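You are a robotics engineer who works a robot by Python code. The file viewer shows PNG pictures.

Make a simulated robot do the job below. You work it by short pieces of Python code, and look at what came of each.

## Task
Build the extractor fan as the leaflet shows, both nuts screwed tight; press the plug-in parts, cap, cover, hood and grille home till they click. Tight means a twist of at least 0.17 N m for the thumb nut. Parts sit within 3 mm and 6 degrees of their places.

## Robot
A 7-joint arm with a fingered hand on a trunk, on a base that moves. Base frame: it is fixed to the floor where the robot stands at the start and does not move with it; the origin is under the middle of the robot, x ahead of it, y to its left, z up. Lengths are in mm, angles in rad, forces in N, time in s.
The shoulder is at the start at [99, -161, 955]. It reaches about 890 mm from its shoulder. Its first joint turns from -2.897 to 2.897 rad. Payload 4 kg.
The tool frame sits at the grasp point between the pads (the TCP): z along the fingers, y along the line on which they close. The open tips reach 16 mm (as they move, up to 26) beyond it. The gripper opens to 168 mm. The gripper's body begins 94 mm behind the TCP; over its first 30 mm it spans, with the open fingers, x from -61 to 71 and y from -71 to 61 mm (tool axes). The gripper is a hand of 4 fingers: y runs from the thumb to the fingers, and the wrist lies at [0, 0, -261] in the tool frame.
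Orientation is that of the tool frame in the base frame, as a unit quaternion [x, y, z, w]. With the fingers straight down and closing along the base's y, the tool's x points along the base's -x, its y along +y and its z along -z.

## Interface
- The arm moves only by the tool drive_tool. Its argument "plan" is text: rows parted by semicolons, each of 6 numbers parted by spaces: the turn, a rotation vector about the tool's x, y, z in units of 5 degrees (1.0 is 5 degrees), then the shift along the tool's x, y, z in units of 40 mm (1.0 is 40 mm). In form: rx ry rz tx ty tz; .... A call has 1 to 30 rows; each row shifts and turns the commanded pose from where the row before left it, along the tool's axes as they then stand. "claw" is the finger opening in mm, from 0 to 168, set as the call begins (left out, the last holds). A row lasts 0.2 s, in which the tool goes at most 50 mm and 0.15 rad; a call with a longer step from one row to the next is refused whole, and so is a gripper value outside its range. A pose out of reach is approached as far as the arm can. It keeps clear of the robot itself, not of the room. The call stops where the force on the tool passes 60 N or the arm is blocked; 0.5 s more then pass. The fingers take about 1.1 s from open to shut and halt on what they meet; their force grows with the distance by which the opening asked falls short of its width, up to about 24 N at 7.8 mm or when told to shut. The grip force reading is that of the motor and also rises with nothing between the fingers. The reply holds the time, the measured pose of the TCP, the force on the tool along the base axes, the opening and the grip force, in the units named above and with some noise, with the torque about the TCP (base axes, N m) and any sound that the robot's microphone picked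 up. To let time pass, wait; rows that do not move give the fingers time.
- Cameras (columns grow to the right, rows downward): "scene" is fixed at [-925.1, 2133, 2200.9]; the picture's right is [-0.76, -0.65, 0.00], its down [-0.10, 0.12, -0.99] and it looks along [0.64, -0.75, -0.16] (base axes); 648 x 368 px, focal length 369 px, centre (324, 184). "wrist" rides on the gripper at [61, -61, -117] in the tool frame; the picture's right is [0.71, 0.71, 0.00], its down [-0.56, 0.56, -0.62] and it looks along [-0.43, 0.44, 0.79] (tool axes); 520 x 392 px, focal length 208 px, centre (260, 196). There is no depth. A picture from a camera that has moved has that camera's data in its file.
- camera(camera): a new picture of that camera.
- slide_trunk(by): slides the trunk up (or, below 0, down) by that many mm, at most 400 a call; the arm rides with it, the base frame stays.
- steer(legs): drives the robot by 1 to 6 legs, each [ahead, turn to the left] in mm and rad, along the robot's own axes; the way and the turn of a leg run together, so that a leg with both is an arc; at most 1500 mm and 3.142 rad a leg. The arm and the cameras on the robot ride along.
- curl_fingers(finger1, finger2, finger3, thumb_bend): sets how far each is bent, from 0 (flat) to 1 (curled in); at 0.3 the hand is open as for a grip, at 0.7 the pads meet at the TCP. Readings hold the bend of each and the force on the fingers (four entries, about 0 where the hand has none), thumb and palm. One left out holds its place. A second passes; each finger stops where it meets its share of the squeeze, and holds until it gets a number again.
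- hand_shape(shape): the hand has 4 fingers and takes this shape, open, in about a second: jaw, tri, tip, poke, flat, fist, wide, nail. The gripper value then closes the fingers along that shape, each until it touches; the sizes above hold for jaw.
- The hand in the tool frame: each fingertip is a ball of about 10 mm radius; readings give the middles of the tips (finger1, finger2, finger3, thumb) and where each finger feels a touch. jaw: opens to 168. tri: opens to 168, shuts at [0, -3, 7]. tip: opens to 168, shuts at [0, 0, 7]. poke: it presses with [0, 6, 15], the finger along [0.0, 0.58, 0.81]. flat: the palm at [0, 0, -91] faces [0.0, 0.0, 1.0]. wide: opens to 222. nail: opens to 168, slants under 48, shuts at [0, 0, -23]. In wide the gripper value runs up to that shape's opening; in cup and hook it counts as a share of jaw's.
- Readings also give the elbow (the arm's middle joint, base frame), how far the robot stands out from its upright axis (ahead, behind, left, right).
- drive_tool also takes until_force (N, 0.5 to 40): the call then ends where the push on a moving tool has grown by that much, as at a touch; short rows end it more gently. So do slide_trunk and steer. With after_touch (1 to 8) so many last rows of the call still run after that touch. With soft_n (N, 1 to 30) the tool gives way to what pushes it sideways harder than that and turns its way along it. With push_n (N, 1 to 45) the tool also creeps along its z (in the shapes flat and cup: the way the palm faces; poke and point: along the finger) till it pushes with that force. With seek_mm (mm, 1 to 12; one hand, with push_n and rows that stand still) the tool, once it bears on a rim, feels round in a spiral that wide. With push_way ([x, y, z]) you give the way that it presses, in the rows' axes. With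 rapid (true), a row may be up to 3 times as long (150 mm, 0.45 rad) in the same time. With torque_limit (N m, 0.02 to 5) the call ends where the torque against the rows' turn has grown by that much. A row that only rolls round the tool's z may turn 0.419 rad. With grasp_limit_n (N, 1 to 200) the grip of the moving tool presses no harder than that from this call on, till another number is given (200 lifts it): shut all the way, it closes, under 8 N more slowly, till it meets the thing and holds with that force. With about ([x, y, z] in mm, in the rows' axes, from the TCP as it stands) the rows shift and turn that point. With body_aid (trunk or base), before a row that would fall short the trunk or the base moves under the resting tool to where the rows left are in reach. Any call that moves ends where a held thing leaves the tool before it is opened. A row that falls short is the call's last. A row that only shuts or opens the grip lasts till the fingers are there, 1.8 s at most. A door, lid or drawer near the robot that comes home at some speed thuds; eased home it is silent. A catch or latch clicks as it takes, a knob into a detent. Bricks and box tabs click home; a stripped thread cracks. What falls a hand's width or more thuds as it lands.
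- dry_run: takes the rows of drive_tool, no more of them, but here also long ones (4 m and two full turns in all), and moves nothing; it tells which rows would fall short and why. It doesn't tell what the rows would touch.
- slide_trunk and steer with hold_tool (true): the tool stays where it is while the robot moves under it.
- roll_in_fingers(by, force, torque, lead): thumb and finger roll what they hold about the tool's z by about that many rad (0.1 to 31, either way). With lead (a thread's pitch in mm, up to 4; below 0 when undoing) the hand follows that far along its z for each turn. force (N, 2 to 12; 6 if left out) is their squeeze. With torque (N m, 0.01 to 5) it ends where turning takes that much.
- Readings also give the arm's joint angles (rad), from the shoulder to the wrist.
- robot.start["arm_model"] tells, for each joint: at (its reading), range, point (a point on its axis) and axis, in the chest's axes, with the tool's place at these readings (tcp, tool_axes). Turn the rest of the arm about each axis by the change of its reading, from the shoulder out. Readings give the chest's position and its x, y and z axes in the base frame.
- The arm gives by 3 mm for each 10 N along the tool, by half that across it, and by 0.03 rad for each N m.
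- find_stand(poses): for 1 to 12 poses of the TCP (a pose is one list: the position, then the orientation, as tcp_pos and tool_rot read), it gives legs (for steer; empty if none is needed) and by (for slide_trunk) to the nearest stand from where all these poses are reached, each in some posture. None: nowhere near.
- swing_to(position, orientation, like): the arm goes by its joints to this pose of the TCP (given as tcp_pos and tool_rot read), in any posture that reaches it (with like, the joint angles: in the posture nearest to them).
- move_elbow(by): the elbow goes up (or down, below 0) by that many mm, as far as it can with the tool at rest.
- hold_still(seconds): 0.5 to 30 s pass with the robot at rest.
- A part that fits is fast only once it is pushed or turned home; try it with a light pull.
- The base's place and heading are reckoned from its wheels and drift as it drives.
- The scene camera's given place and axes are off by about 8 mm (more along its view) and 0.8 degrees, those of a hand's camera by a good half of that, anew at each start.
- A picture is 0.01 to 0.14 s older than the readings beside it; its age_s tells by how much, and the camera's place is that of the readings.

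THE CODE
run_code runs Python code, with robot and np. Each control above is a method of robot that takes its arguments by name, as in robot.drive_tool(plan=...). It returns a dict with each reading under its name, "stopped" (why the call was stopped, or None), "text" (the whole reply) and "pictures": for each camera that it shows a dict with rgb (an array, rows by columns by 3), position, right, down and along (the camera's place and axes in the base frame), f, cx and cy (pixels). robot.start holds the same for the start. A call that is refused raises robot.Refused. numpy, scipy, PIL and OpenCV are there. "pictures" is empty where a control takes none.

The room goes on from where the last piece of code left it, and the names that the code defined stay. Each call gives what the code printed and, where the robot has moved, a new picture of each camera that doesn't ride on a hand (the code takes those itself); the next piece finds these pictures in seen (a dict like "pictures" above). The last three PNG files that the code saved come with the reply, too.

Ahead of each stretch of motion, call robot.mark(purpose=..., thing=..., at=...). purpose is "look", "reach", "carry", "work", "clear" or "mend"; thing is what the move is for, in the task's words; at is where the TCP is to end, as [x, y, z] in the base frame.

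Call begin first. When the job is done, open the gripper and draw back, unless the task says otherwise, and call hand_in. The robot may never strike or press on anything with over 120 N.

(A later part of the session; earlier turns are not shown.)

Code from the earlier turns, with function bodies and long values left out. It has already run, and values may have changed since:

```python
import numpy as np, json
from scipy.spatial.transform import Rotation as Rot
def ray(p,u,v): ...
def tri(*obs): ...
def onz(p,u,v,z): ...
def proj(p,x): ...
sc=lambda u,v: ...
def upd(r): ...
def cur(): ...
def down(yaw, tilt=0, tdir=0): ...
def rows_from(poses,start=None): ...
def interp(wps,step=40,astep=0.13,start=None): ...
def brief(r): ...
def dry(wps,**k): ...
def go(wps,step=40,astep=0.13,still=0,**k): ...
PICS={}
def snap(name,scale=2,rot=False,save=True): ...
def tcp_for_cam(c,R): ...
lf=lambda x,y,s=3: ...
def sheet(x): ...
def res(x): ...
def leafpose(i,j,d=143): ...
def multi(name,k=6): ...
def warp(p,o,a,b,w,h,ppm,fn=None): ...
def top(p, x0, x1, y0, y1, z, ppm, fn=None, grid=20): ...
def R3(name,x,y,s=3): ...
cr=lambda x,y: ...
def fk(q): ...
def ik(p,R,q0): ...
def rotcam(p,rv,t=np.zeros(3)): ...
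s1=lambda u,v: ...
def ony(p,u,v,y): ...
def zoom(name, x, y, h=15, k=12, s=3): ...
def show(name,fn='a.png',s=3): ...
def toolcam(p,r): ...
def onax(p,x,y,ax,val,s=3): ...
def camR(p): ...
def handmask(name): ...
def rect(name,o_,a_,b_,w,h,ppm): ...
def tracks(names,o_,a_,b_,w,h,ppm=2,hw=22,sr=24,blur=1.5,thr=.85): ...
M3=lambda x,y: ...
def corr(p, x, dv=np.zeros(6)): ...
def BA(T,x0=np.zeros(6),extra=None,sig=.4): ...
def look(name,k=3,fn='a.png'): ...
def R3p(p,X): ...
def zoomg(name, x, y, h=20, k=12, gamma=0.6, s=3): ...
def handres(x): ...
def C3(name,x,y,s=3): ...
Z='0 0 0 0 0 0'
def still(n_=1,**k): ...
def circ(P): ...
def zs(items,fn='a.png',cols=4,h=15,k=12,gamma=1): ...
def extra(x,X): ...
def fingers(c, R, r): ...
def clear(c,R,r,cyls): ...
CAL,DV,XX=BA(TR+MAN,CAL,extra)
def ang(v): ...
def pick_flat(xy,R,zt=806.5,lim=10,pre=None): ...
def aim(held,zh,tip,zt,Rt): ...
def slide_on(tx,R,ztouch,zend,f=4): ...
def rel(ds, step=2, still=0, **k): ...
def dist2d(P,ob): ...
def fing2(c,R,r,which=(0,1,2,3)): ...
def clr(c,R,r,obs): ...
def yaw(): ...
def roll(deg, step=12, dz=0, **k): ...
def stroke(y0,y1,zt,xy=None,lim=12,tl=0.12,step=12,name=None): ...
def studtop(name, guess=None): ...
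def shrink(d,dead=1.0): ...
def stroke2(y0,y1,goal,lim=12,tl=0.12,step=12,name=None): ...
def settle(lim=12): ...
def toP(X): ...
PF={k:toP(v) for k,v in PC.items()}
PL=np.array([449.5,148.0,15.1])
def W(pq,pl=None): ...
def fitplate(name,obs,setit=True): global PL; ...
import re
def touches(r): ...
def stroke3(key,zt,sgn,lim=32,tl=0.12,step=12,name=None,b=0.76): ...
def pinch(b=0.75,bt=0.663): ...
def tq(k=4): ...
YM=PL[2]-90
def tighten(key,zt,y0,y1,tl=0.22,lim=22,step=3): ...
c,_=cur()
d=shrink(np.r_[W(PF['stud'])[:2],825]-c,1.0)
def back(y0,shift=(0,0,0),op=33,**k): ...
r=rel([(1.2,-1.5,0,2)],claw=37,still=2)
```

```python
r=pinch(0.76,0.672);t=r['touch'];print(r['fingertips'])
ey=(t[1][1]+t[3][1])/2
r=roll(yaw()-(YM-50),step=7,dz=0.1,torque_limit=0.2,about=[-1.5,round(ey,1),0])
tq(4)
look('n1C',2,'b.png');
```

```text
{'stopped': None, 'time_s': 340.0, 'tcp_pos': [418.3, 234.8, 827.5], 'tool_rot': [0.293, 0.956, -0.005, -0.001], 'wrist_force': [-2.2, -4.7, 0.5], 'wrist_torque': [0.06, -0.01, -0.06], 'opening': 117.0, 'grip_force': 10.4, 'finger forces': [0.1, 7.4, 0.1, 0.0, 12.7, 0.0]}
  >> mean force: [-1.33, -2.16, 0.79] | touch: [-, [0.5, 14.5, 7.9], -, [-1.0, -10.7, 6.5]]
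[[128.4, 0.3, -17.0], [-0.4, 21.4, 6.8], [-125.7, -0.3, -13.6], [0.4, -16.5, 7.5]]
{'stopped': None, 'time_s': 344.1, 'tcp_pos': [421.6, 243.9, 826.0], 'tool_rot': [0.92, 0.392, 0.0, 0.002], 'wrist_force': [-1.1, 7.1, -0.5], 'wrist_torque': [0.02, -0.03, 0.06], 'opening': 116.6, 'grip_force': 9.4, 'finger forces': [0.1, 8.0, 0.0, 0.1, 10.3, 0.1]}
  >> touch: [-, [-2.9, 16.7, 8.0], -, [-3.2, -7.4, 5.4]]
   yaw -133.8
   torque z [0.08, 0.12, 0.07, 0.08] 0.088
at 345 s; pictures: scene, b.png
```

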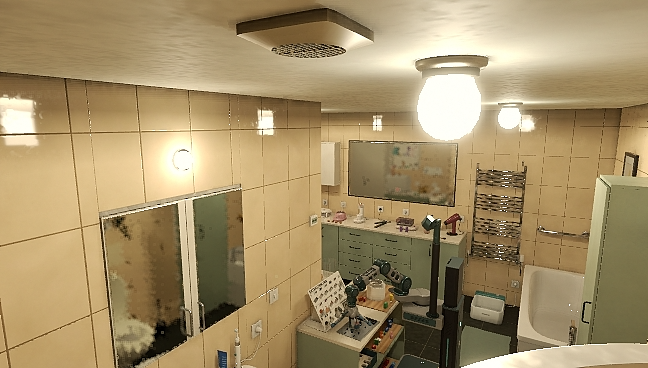

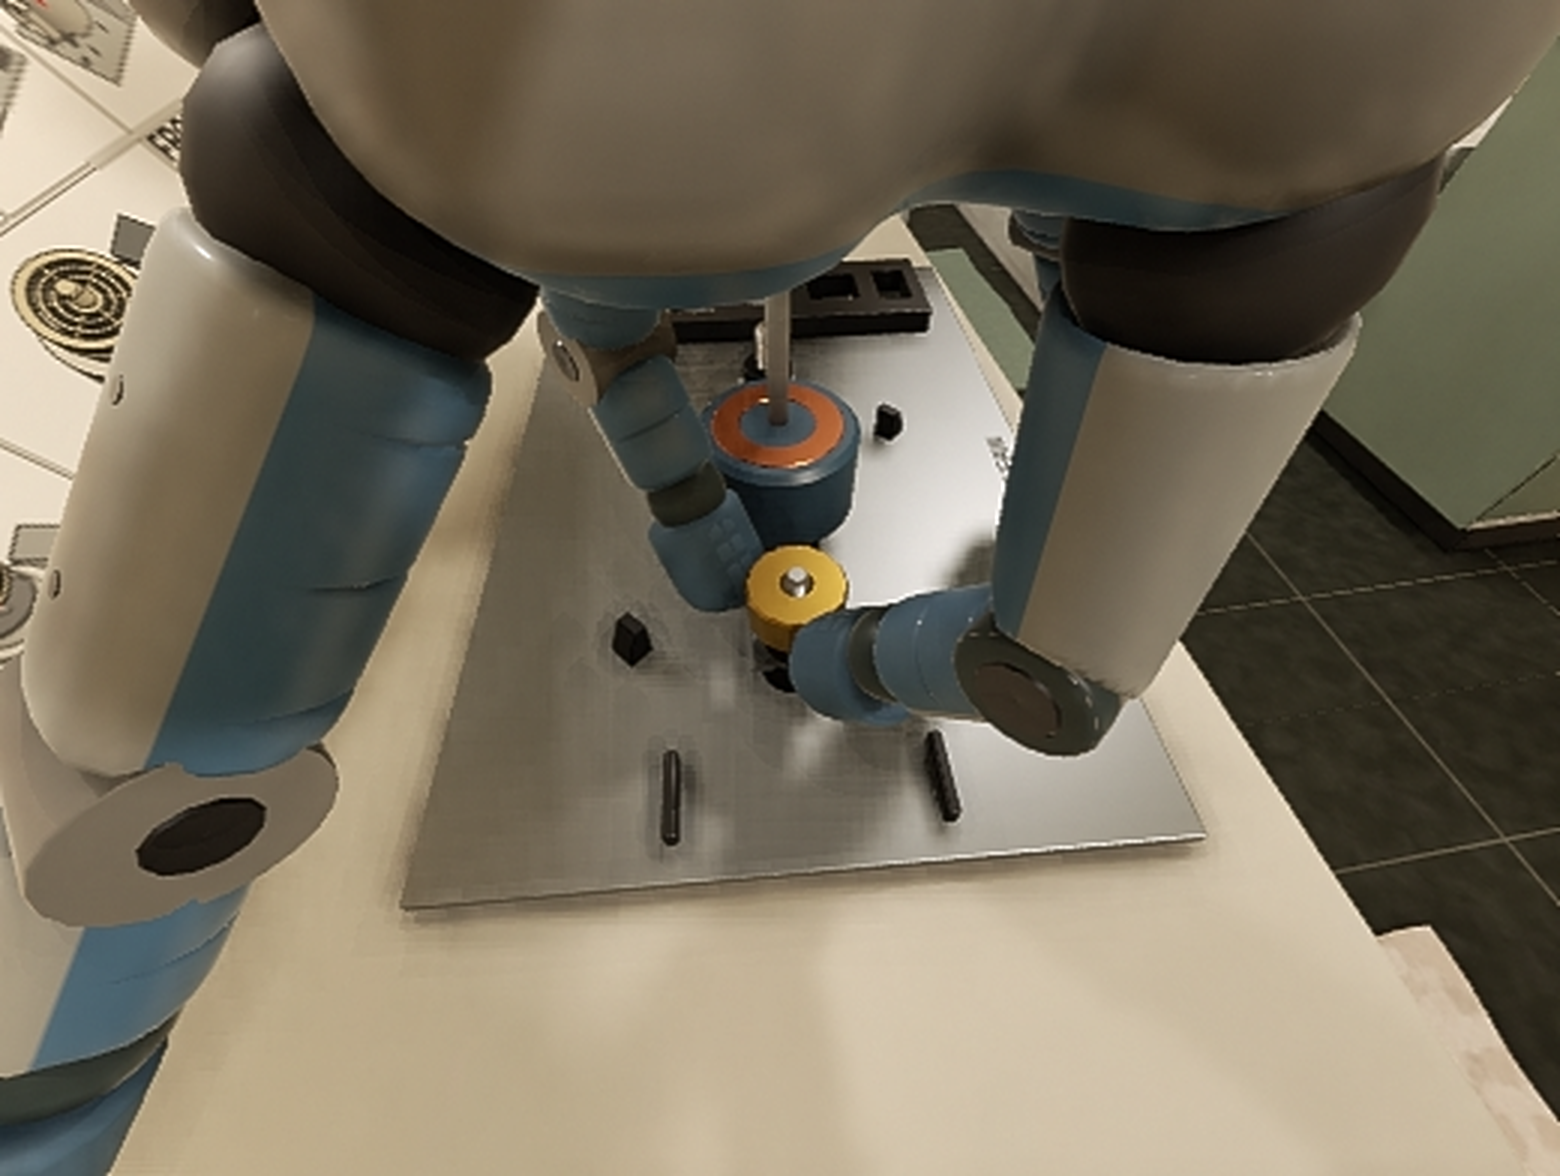

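```python
fitplate('n1C',{'FL':(401,908),'NL':(1207,838),'stud':(797,574),'stripNL':(929,311)})
YM=PL[2]-90;print(W(PF['stud']))
r=upd(robot.hand_shape(shape='jaw'));brief(r)
c,_=cur();d=np.r_[W(PF['stud'])[:2],828.5]-c;print(d)
r=back(YM-36,d*[.6,.6,.8],44,first=False,grasp_limit_n=20)
r=still(2)
look('n1D',2,'b.png');print(studtop(''))
zs([('n1D',790,630)],'a.png',cols=1,h=26,k=10,gamma=.7)
```

```text
plate [430.45 145.43   6.38] res px [ 1.2  0.  -0.5  1.4 -0.2 -0.8 -1.1 -0.1]
[420.25990832 236.01652079 828.3       ]
{'stopped': None, 'time_s': 346.2, 'tcp_pos': [421.3, 239.9, 826.2], 'tool_rot': [0.921, 0.389, -0.002, 0.005], 'wrist_force': [0.2, 0.1, -0.2], 'wrist_torque': [0.03, 0.01, 0.04], 'opening': 168.2, 'grip_force': 0.0, 'finger forces': [0.0, 0.0, 0.0, 0.1, 0.1, 0.0]}
[-1.04009168 -3.88347921  2.3       ]
{'stopped': None, 'time_s': 347.3, 'tcp_pos': [421.8, 238.2, 827.8], 'tool_rot': [0.864, 0.503, -0.001, 0.003], 'wrist_force': [0.3, 0.2, -0.6], 'wrist_torque': [0.02, 0.04, -0.02], 'opening': 103.1, 'grip_force': 0.2, 'finger forces': [0.0, 0.0, 0.0, 0.0, 0.1, 0.1]}
{'stopped': None, 'time_s': 348.2, 'tcp_pos': [421.8, 238.1, 827.8], 'tool_rot': [0.865, 0.502, -0.001, 0.003], 'wrist_force': [0.4, 0.1, 0.5], 'wrist_torque': [0.03, 0.0, -0.01], 'opening': 46.9, 'grip_force': 0.0, 'finger forces': [0.1, 0.0, 0.0, 0.0, 0.0, 0.1]}
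  >> mean force: [0.19, 0.07, -0.03]
[788. 605.]
at 348 s; pictures: scene, b.png, a.png
```

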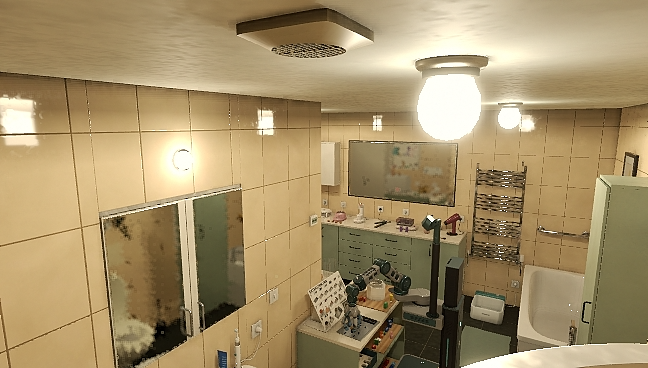

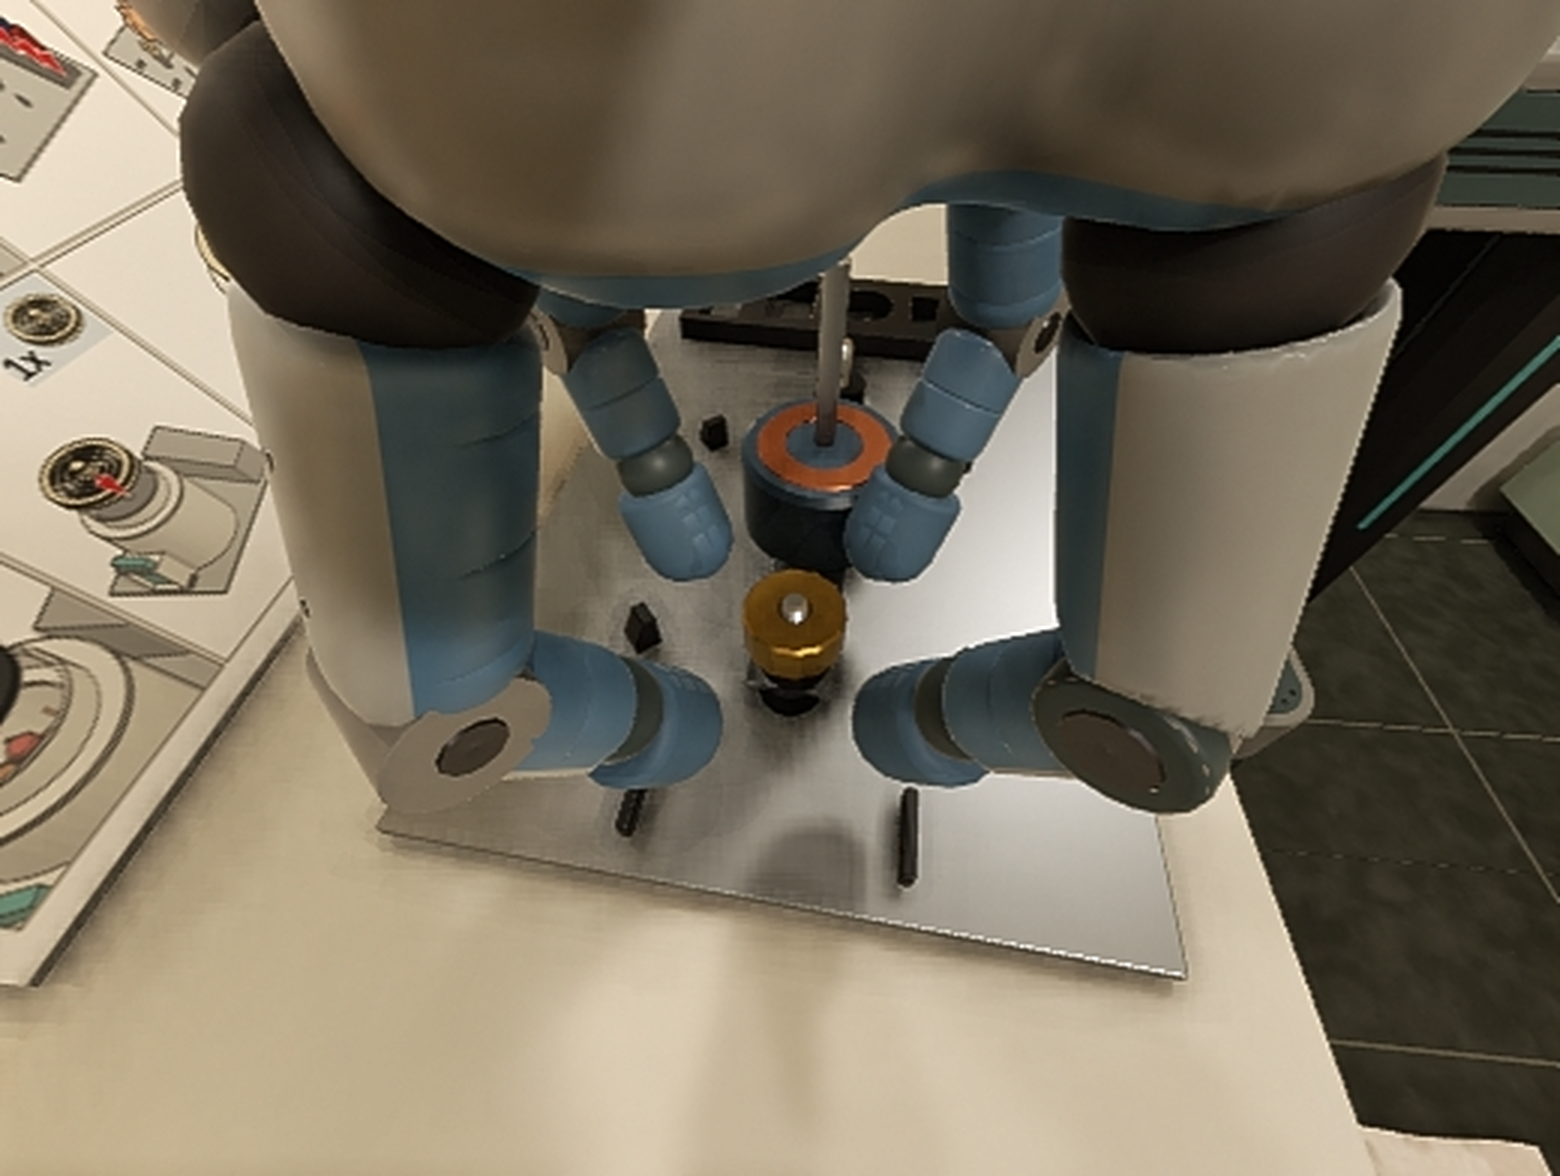

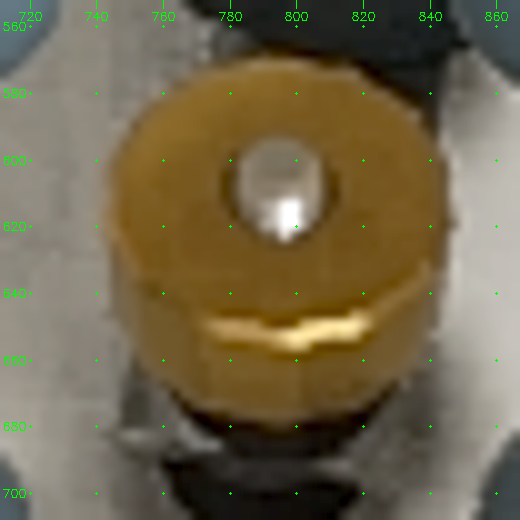

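```python
r=upd(robot.drive_tool(plan='0 0 0 -0.04 0 0;'+';'.join([Z]*5),claw=0,grasp_limit_n=20));brief(r);print(r['fingertips'])
def ctr(r):
    t=r['touch'];return [round((t[0][0]+t[2][0])/2,1),round((t[1][1]+t[3][1])/2,1),0]
ab=ctr(r);print(ab)
r=roll(yaw()-(YM-56),step=2.5,torque_limit=0.22,about=ab)
tq(4)
```

```text
{'stopped': None, 'time_s': 349.9, 'tcp_pos': [419.9, 235.1, 827.3], 'tool_rot': [0.864, 0.503, -0.003, 0.003], 'wrist_force': [-1.4, -0.5, -0.2], 'wrist_torque': [-0.01, -0.02, 0.01], 'opening': 20.0, 'grip_force': 20.2, 'finger forces': [18.5, 19.4, 17.1, 0.1, 19.8, 0.1]}
  >> mean force: [-0.79, -0.18, 0.19] | touch: [[13.2, 0.9, 6.1], [0.8, 12.9, 6.6], [-11.9, 0.9, 6.2], [0.9, -12.1, 6.1]]
[[20.1, -0.8, 5.8], [0.0, 20.5, 7.0], [-18.0, -0.2, 5.5], [0.3, -18.2, 5.8]]
[0.6, 0.4, 0]
{'stopped': None, 'time_s': 352.9, 'tcp_pos': [420.0, 236.8, 827.6], 'tool_rot': [0.938, 0.348, -0.005, 0.003], 'wrist_force': [-3.2, -0.7, -0.4], 'wrist_torque': [0.02, 0.02, 0.22], 'opening': 20.0, 'grip_force': 20.1, 'finger forces': [16.3, 17.0, 18.6, 0.1, 19.1, 0.1]}
  >> touch: [[12.7, 0.1, 6.1], [0.6, 12.5, 6.1], [-11.6, 0.0, 6.0], [0.1, -10.2, 6.8]]
   yaw -139.3
   torque z [0.23, 0.23, 0.18, 0.21] 0.212
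at 354 s; pictures: scene
```

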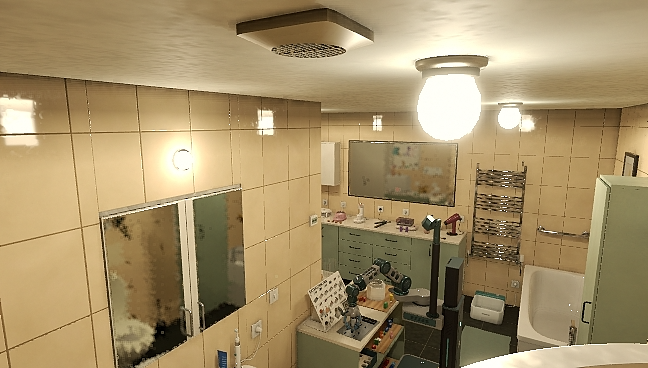

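```python
look('n1E',2,'b.png')
pc=corr(PICS['n1E'],CAL);print({k:R3p(pc,W(PF[k])).tolist() for k in ('FL','NL','stud','stripNL')})
r=roll(3,step=1.0,torque_limit=0.06,about=ab)
tq(4)
```

```text
{'FL': [383.0, 991.0], 'NL': [1203.0, 824.0], 'stud': [785.0, 602.0], 'stripNL': [885.0, 318.0]}
{'stopped': None, 'time_s': 355.2, 'tcp_pos': [420.0, 236.7, 827.6], 'tool_rot': [0.947, 0.322, -0.005, 0.003], 'wrist_force': [-1.3, -2.1, 0.3], 'wrist_torque': [0.01, 0.0, 0.23], 'opening': 20.3, 'grip_force': 20.0, 'finger forces': [17.0, 19.2, 18.4, 0.0, 19.2, 0.1]}
  >> touch: [[12.4, -0.1, 6.3], [0.0, 13.0, 6.0], [-12.3, -0.2, 5.6], [0.1, -12.2, 6.2]]
   yaw -142.4
   torque z [0.22, 0.21, 0.24, 0.22] 0.222
at 356 s; pictures: scene, b.png
```

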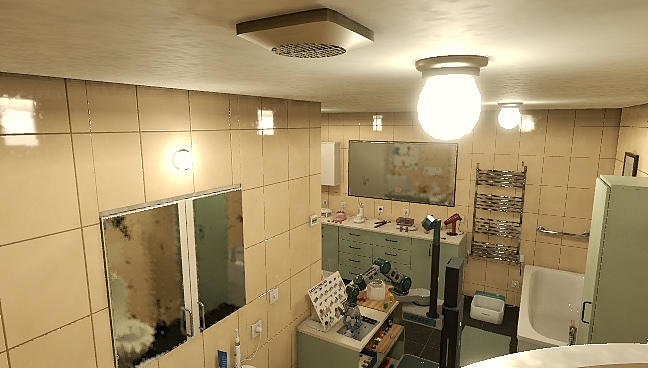

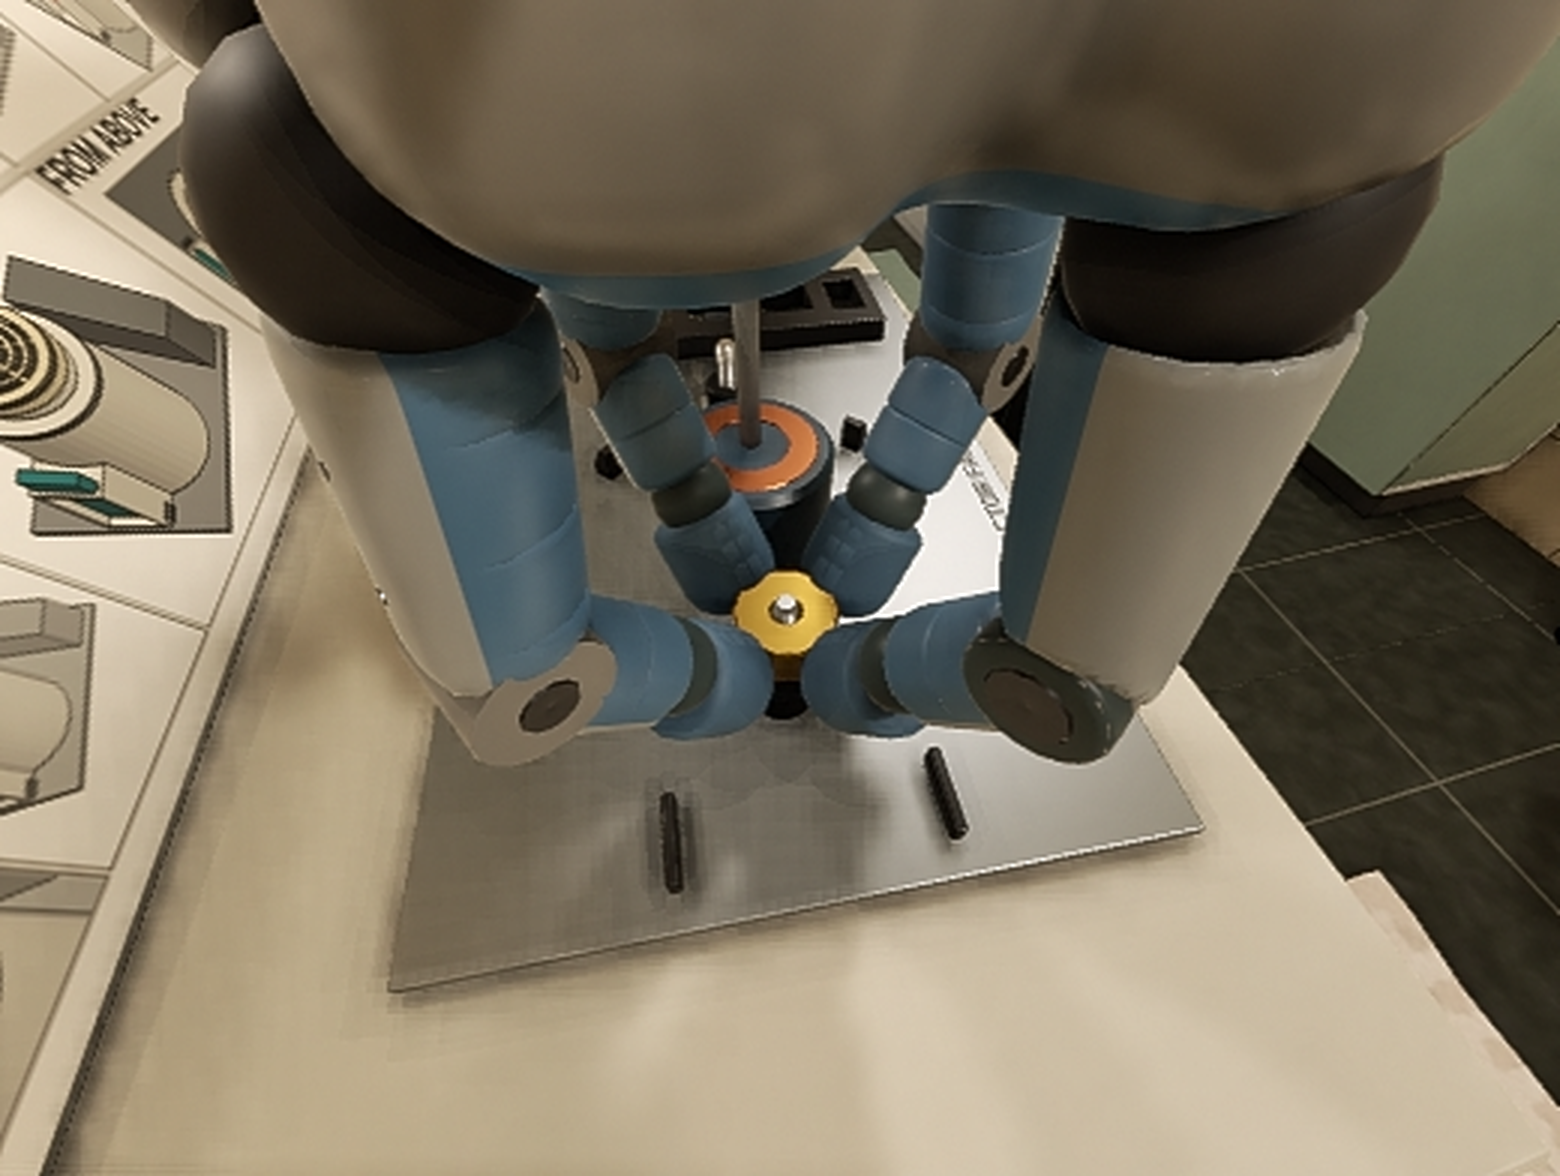

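```python
robot.mark(purpose='clear',thing='thumb nut',at=[420,236,905])
r=still(2,claw=31)
robot.mark(purpose='reach',thing='thumb nut',at=[493,-420,806])
RN=down(-88)
r=go([((420,237,850),down(-138),12),((420,234,905),down(-130),30),((430,120,930),down(-120)),((450,-250,950),down(-95)),((482,-410,935),RN),((491,-420,872),RN,25)],step=45,still=2,claw=35)
p=look('n2a',3,'a.png')
print(R3p(corr(p,CAL),[493,-420.5,801.5]),r['joint angles'])
```

```text
{'stopped': None, 'time_s': 357.5, 'tcp_pos': [420.8, 236.6, 826.3], 'tool_rot': [0.948, 0.319, -0.003, 0.003], 'wrist_force': [-0.1, -0.5, 0.5], 'wrist_torque': [0.02, 0.01, 0.0], 'opening': 31.1, 'grip_force': 0.0, 'finger forces': [0.0, 0.1, 0.0, 0.1, 0.0, 0.0]}
  >> mean force: [-0.16, -0.33, -0.79]
{'stopped': None, 'time_s': 362.8, 'tcp_pos': [492.5, -419.5, 873.7], 'tool_rot': [0.695, 0.719, 0.002, 0.0], 'wrist_force': [0.0, 0.0, 0.2], 'wrist_torque': [-0.01, -0.03, -0.01], 'opening': 35.3, 'grip_force': 0.0, 'finger forces': [0.1, 0.0, 0.0, 0.1, 0.1, 0.0]}
  >> mean force: [0.17, -0.53, -0.22]
[783. 732.] [1.328, -1.433, -0.152, 2.44, 0.0, 0.852, 0.262]
at 363 s; pictures: scene, a.png
```

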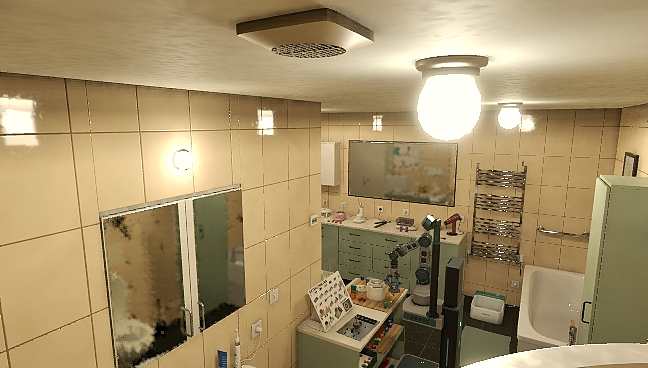

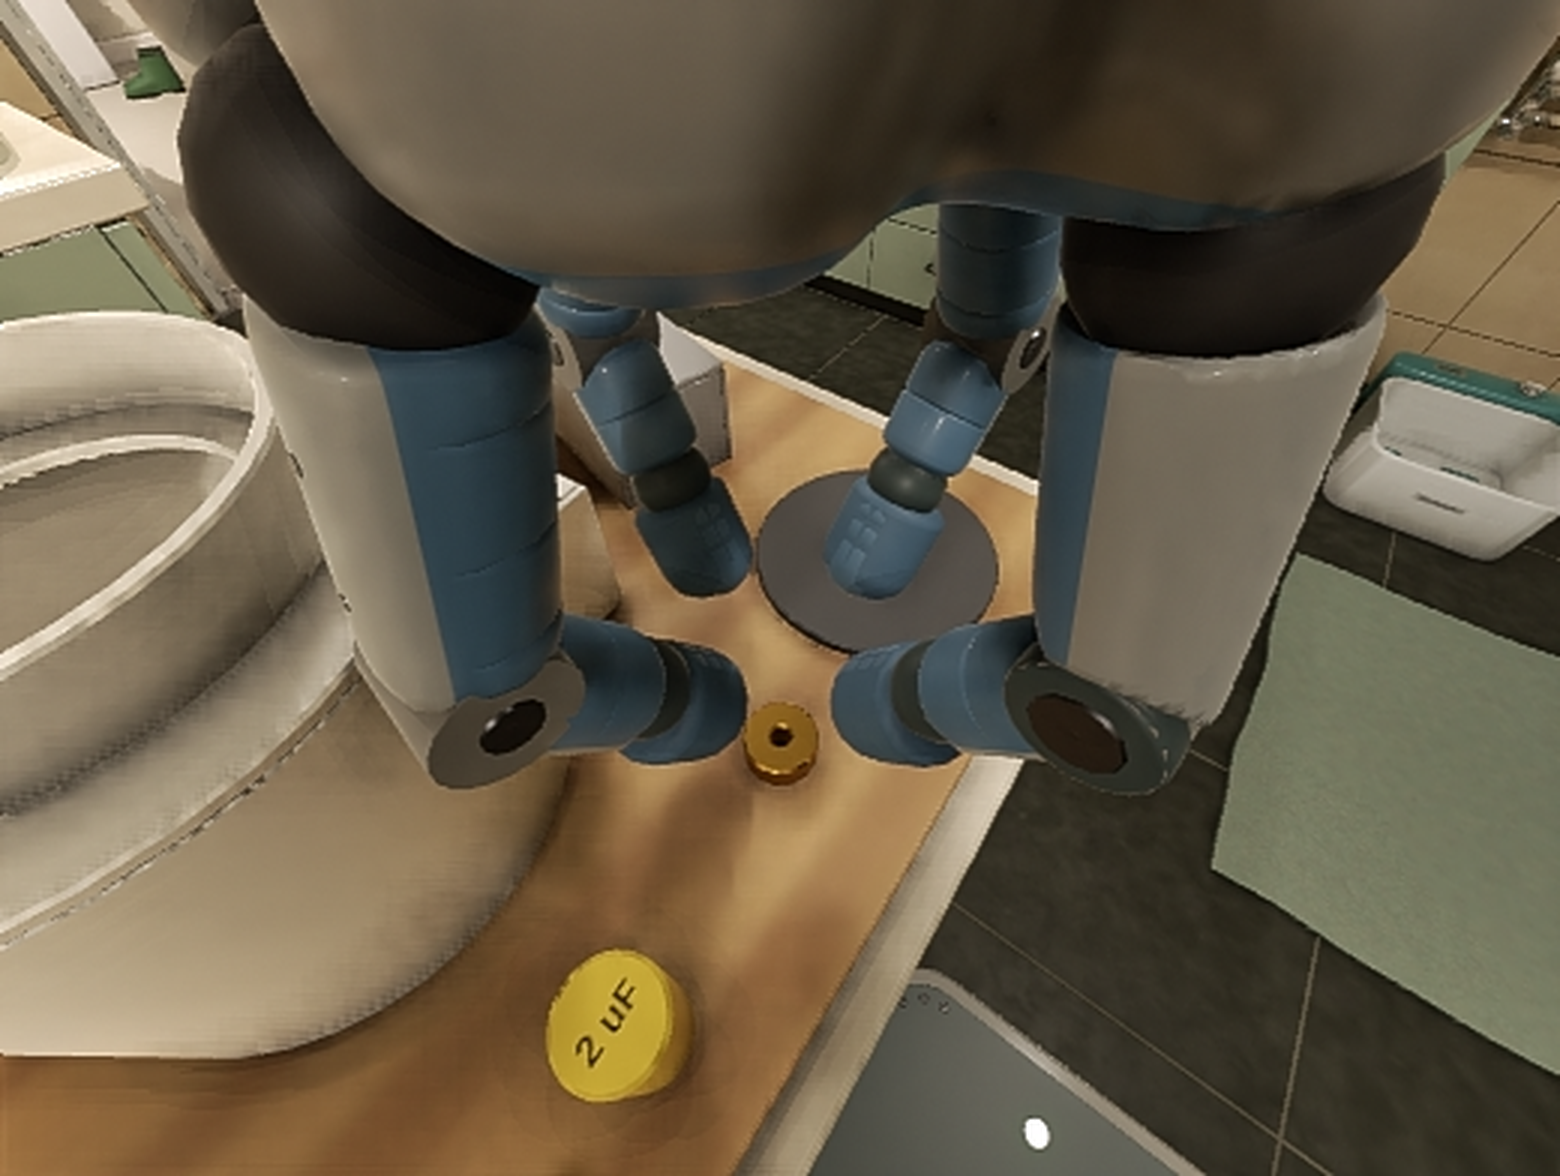

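```python
CMD=list(cur())
def drive(rows,**k):
    if isinstance(rows,str):rows=rows.split(';')
    p_,R_=CMD;path=[(p_,R_)];ab_=np.array(k.get('about',[0,0,0]),float)
    for row in rows:
        v=np.array(row.split(),float);a_=p_+R_.apply(ab_)+R_.apply(v[3:]*40);R_=R_*Rot.from_rotvec(np.radians(v[:3]*5));p_=a_-R_.apply(ab_);path.append((p_,R_))
    r=upd(robot.drive_tool(plan=';'.join(rows),**k));c,R=cur();s_=r['stopped']
    if s_ and "row's line" in s_:
        i=min(int(re.search(r'row (\d+)',s_).group(1)),len(path)-1)
        best=None
        for j in range(max(0,i-4),i):
            a_,b_=path[j][0],path[j+1][0];u_=b_-a_;t=np.clip((c-a_)@u_/max(u_@u_,1e-9),0,1);q_=a_+u_*t
            if best is None or np.linalg.norm(q_-c)<best[0]:best=(np.linalg.norm(q_-c),q_,path[j+1][1])
        CMD[:]=best[1:]
    elif s_: CMD[:]=[c,R]
    else:
        if 'push_n' in k or 'soft_n' in k: p_=c
        if np.linalg.norm(path[-1][0]-path[0][0])>25 and np.linalg.norm(np.array(r['wrist_force'])[:2])<2.5:
            p_=p_+0.3*(c-p_);R_=R_*Rot.from_rotvec(0.3*(R_.inv()*R).as_rotvec())
        CMD[:]=[p_,R_]
    brief(r);return r
def brief(r):
    ks=['time_s','tcp_pos','wrist_force','wrist_torque','opening','grip_force']
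    e=(cur()[1]*down(yaw()).inv()).as_rotvec()*57.3
    print((r['stopped'] or 'ok').split(';')[0],'|',*[r.get(k) for k in ks],'| yaw %.1f tilt %.1f %.1f'%(yaw(),e[0],e[1]),'| off',(cur()[0]-CMD[0]).round(1),'| ff',[r['finger forces'][i] for i in (0,1,2,4,5)])
    ex=[l for l in r['text'].split('\n') if not any(l.startswith(k) for k in ks+['stopped','tool_rot','finger forces','shape','bend','fingertips','joint','elbow','trunk','robot x','stands','chest'])]
    if ex: print('    ',' | '.join(ex))
def go(wps,step=40,astep=0.13,still=0,**k):
    rows=rows_from(interp(wps,step,astep,start=tuple(CMD)),start=tuple(CMD))+[Z]*still
    while rows:
        r=drive(rows[:30],**k);rows=rows[30:]
        if r['stopped']:break
    return r
def still(n_=1,**k): return drive([Z]*n_,**k)
def rel(ds,step=2,still=0,**k):
    R=CMD[1];rows=[]
    for d in ds:
        v=np.array(d[:3],float);st=d[3] if len(d)>3 else step;m=max(1,int(np.ceil(np.linalg.norm(v)/st-1e-6)))
        rows+=['0 0 0 %.4f %.4f %.4f'%tuple(R.inv().apply(v/m)/40)]*m
    return drive(rows+[Z]*still,**k)
def roll(deg,step=12,dz=0,still=0,first=0,**k):
    m=int(np.ceil(abs(deg)/step));return drive([Z]*first+['0 0 %.4f 0 0 %.4f'%(deg/m/5,dz/m/40)]*m+[Z]*still,**k)
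def tq(k=4):
    v=[upd(robot.drive_tool(plan=Z))['wrist_torque'][2] for _ in range(k)]
    print('   torque z',v,round(float(np.mean(v)),3));return np.mean(v)
def pick_flat(xy,R,zt=806.5,lim=10,pre=None):
    r=go((pre or [])+[((*xy,zt+22),R,22),((*xy,zt+6),R,8)])
    r=go([((*xy,zt-3),R,1.5)],until_force=3)
    c,_=cur()
    if not r['stopped'] or abs(c[2]-zt)>3.5 or np.linalg.norm(c[:2]-xy)>3.5: raise RuntimeError('unexpected touch')
    r=still(4,claw=0,grasp_limit_n=lim);print(r['fingertips'])
    if min(r['finger forces'][i] for i in (0,1,2,4))<1.5 or r['opening']<6: raise RuntimeError('no grip')
    return r
N2=onz(*C3('n2a',780,735.5),801.5);print(N2)
pick_flat(N2[:2],RN,806.3,12)
SRn=W(PF['studR']);print(SRn)
robot.mark(purpose='carry',thing='thumb nut',at=[433,126,834])
RT=down(-36)
r=go([((*N2[:2],830),RN,12),((488,-418,880),RN,30),((462,-370,940),RN),((445,-250,950),down(-72)),((436,40,915),down(-40)),((*SRn[:2],890),RT,25),((SRn[0]-.8,SRn[1],866),RT,10)],step=45,still=2)
p=look('n2b',3,'b.png')
zs([('n2b',790,725),('n2b',790,630)],'a.png',cols=2,h=25,gamma=.7)
```

```text
[ 492.8 -418.8  801.5]
ok | 364.4 [491.4, -419.3, 811.9] [0.1, 0.9, 0.1] [0.02, -0.02, 0.0] 35.3 0.0 | yaw -88.1 tilt 0.0 0.0 | off [-1.  -0.3 -0.3] | ff [0.1, 0.0, 0.0, 0.0, 0.0]
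stopped in row 6: the force on the tool changed by as much as was asked | 366.1 [492.3, -418.3, 806.3] [0.8, 0.2, 1.0] [0.0, 0.0, 0.0] 36.1 0.0 | yaw -88.1 tilt 0.0 0.0 | off [-0.4  0.5 -0. ] | ff [0.2, 0.3, 0.1, 0.1, 0.0]
     touch: [-, [-0.4, 27.5, 18.1], -, -]
ok | 367.4 [492.4, -418.3, 806.5] [-0.1, 0.6, 0.9] [-0.03, -0.05, 0.02] 20.1 12.1 | yaw -88.1 tilt 0.0 0.0 | off [-0.3  0.5  0.2] | ff [9.0, 10.5, 9.6, 10.1, 0.0]
     mean force: [0.27, 0.11, 0.81] | touch: [[12.4, -0.1, 5.7], [0.4, 14.1, 7.1], [-12.8, -0.3, 6.9], [0.3, -11.2, 6.2]]
[[19.8, 0.3, 5.7], [0.4, 20.2, 7.4], [-19.5, -0.2, 7.4], [-0.4, -18.2, 6.7]]
[432.88725961 125.72780877 828.3       ]
ok | 372.6 [429.2, 125.7, 862.9] [-0.7, -1.0, 0.0] [0.01, 0.02, -0.03] 21.0 12.0 | yaw -36.1 tilt -0.2 0.1 | off [-2.  -0.  -2.2] | ff [10.2, 11.5, 10.7, 9.7, 0.1]
     mean force: [-0.29, 0.09, -0.47] | touch: [[12.5, 0.5, 6.1], [-0.4, 12.7, 6.1], [-12.4, 0.4, 6.1], [-0.3, -11.4, 6.0]]
at 373 s; pictures: scene, b.png, a.png
```

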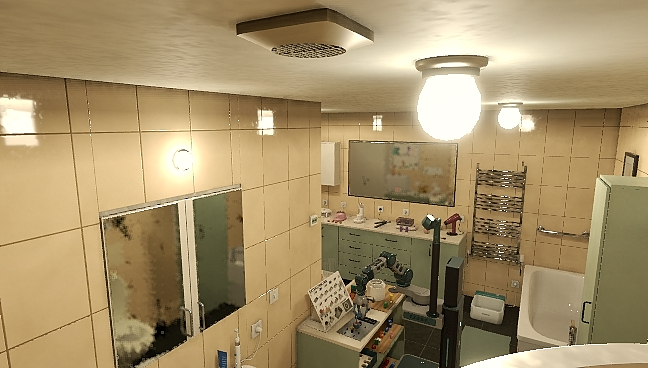

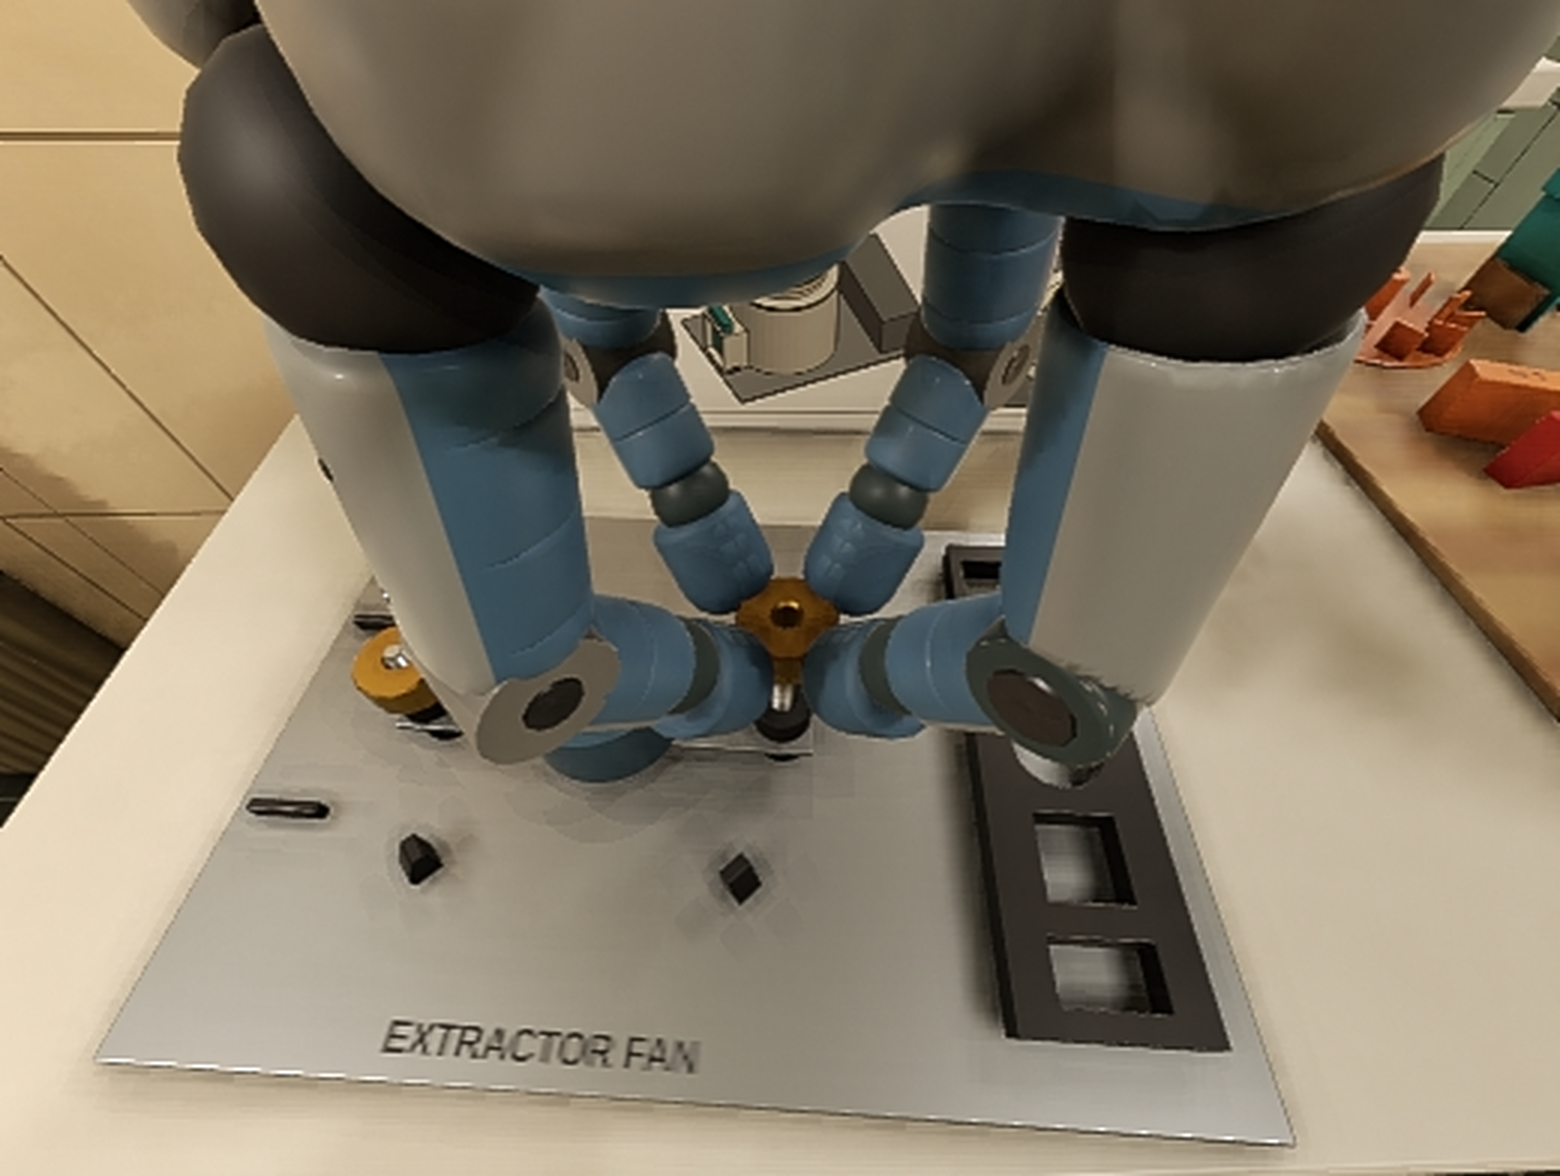

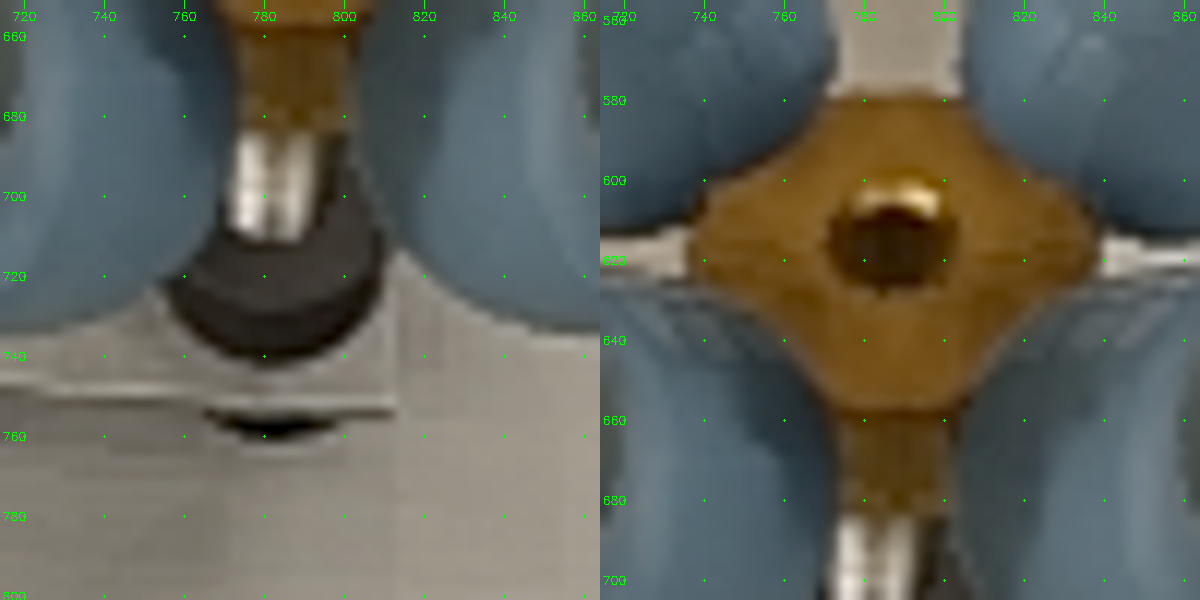

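```python
fitplate('n2b',{'NL':(96,1060),'NR':(1296,1144),'stripNR':(1231,1050),'stud':(391,652)})
tx=aim((787,614),5.0,(782,702),812,cur()[1]);print(W(PF['studR']))
r=go([((*tx,851),RT,5)],still=1)
```

```text
plate [429.54 145.38   6.27] res px [ 0.5  0.3 -0.7 -0.  -0.2  0.3  0.5  0.5]
held [-0.8  1.   5. ] target in base [430.7 127.  812. ] tcp goal [429.5 126.6]
[431.94673828 125.6820401  828.3       ]
ok | 373.6 [428.3, 125.5, 848.8] [-1.2, 0.2, -0.9] [0.01, 0.0, -0.02] 21.0 12.0 | yaw -36.1 tilt -0.2 0.1 | off [-1.2 -1.1 -2.2] | ff [10.2, 11.6, 10.8, 9.7, 0.1]
     touch: [[12.6, -0.3, 6.0], [-0.4, 12.7, 6.7], [-12.1, 0.1, 6.6], [-0.4, -11.7, 5.7]]
at 374 s; pictures: scene
```

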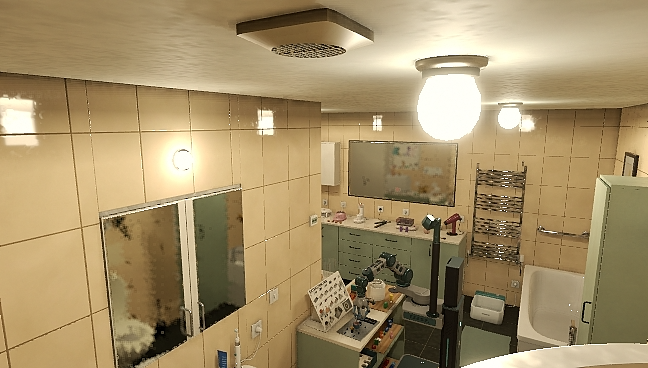

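```python
r=rel([(1.3,0.6,-1.5,2),(0,0,-20,1.5)],until_force=3)
p=look('n2c',3,None)
zs([('n2c',790,630)],'a.png',cols=1,h=25,gamma=.7)
```

```text
stopped in row 6: the force on the tool changed by as much as was asked | 375.4 [429.7, 126.1, 844.7] [0.7, -0.3, 0.3] [0.01, -0.01, 0.02] 21.5 12.0 | yaw -36.1 tilt -0.2 0.1 | off [-1.1 -1.1 -0. ] | ff [10.9, 11.4, 12.1, 9.8, 0.0]
     touch: [[12.0, 0.1, 6.0], [0.4, 12.6, 5.4], [-11.1, -0.1, 5.3], [-0.1, -10.3, 6.6]]
at 375 s; pictures: scene, a.png
```

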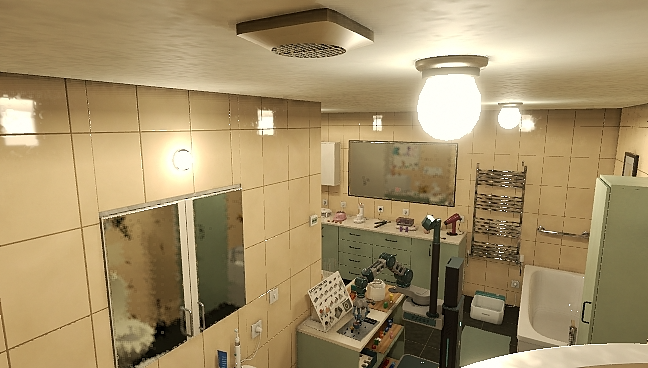

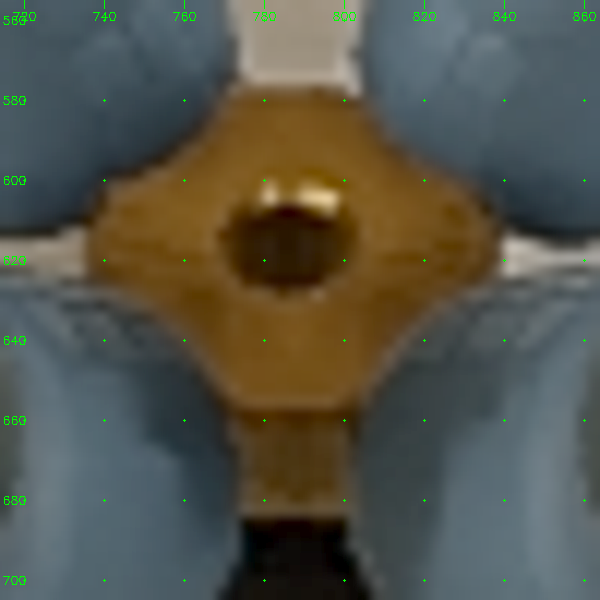

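```python
r=still(3,push_n=5,seek_mm=2)
p=look('n2d',3,None)
zs([('n2d',790,630)],'a.png',cols=1,h=25,gamma=.7);print(studtop(''))
```

```text
stopped in row 3: it sank and bears again, or is held from two sides | 379.5 [431.5, 125.4, 833.6] [1.3, -0.7, 1.0] [0.01, 0.01, 0.02] 21.6 11.9 | yaw -35.9 tilt 0.0 0.0 | off [0. 0. 0.] | ff [11.0, 11.4, 11.9, 10.2, 0.1]
     mean force: [0.44, -1.03, 2.06] | touch: [[12.3, -0.5, 5.9], [0.4, 13.0, 5.7], [-12.5, 0.1, 6.3], [0.4, -11.2, 6.1]] | the tool went since the first touch: [2.3, -0.5, -11.0]
[787. 619.]
at 380 s; pictures: scene, a.png
```

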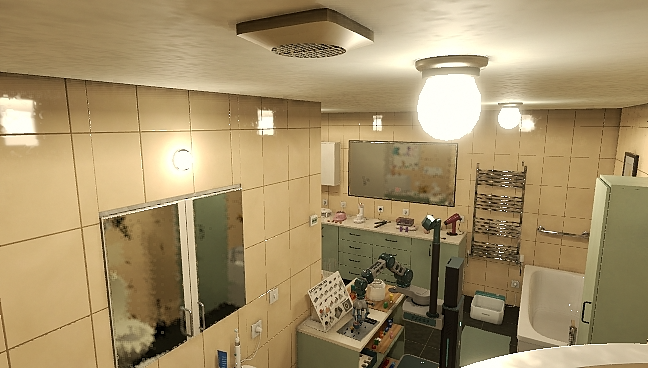

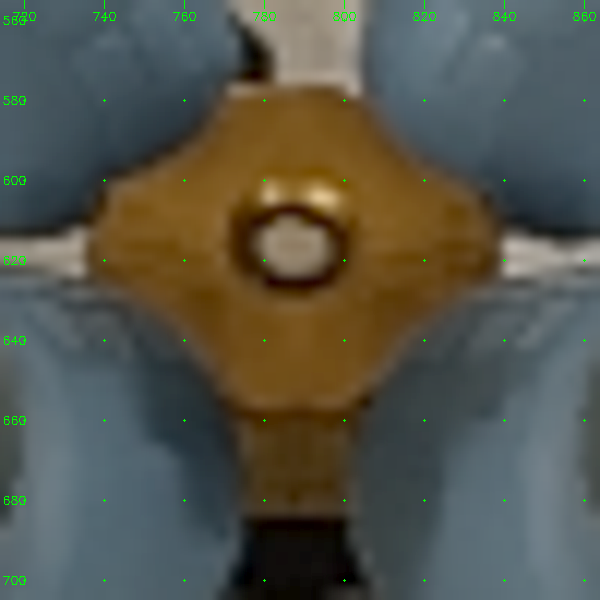

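```python
robot.mark(purpose='work',thing='thumb nut',at=[432,125,827])
r=upd(robot.hand_shape(shape='tip'))
YM=PL[2]-90;HALF=52
r=go([((432,125,830),down(YM+HALF),1.2)],claw=35,grasp_limit_n=32,still=3);print(r['fingertips'])
def pinch(b=0.74,bt=0.658):
    r=upd(robot.curl_fingers(finger1=0.04,finger3=0.04,finger2=b,thumb_bend=bt));return r
def run_stroke(first=False,dz=0.28,tl=0.08):
    if not first:
        r=roll(-2*HALF,step=21,first=1,claw=33)
        if max(r['finger forces'])>3: raise RuntimeError('touch')
    r=pinch();t=r['touch'];ff=r['finger forces']
    if t[1] is None or t[3] is None: raise RuntimeError('no pinch')
    if min(abs(r['fingertips'][0][0]),abs(r['fingertips'][2][0]))<120: raise RuntimeError('not spread')
    print('   pinch',ff[1],ff[4],'offset',round((t[1][0]+t[3][0])/2,1),round((t[1][1]+t[3][1])/2,1))
    return roll(2*HALF,step=15,dz=dz,torque_limit=tl)
r=run_stroke(True)
if not r['stopped']: r=run_stroke()
look('n2e',2,'b.png')
zs([('n2e',790,630)],'a.png',cols=1,h=25,gamma=.7);print(studtop(''))
```

```text
ok | 382.3 [432.6, 125.0, 829.2] [0.3, -0.9, 0.3] [0.0, -0.01, -0.02] 40.9 0.0 | yaw -32.0 tilt -0.3 -0.0 | off [ 0.6  0.  -0.8] | ff [0.1, 0.0, 0.0, 0.0, 0.1]
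     mean force: [-0.22, 0.46, 0.29]
[[124.3, -0.4, -11.4], [-0.6, 31.9, 6.8], [-123.7, -0.2, -13.3], [0.1, -29.7, 7.0]]
   pinch 5.0 2.4 offset 0.0 -0.3
ok | 385.7 [432.0, 126.7, 831.0] [0.1, 0.8, 0.1] [0.0, -0.02, 0.01] 117.8 5.5 | yaw -136.0 tilt 0.0 -0.1 | off [-0.   1.7  1.3] | ff [0.0, 5.2, 0.0, 5.2, 0.0]
     touch: [-, [0.6, 10.8, 8.5], -, [0.1, -12.3, 8.1]]
ok | 388.0 [432.8, 126.5, 828.4] [0.1, 0.0, 1.0] [0.0, -0.01, 0.0] 33.6 0.0 | yaw -31.4 tilt 0.0 0.1 | off [ 0.8  1.5 -1.3] | ff [0.0, 0.0, 0.2, 0.1, 0.0]
   pinch 5.9 5.3 offset 1.1 -0.6
ok | 391.2 [432.4, 125.9, 829.2] [-1.4, 0.5, -0.2] [-0.03, 0.02, 0.02] 117.3 4.9 | yaw -136.1 tilt -0.3 0.0 | off [ 0.4  0.9 -0.2] | ff [0.0, 4.1, 0.0, 5.8, 0.0]
     touch: [-, [0.2, 11.5, 8.1], -, [0.9, -12.9, 5.5]]
[788. 608.]
at 391 s; pictures: scene, b.png, a.png
```

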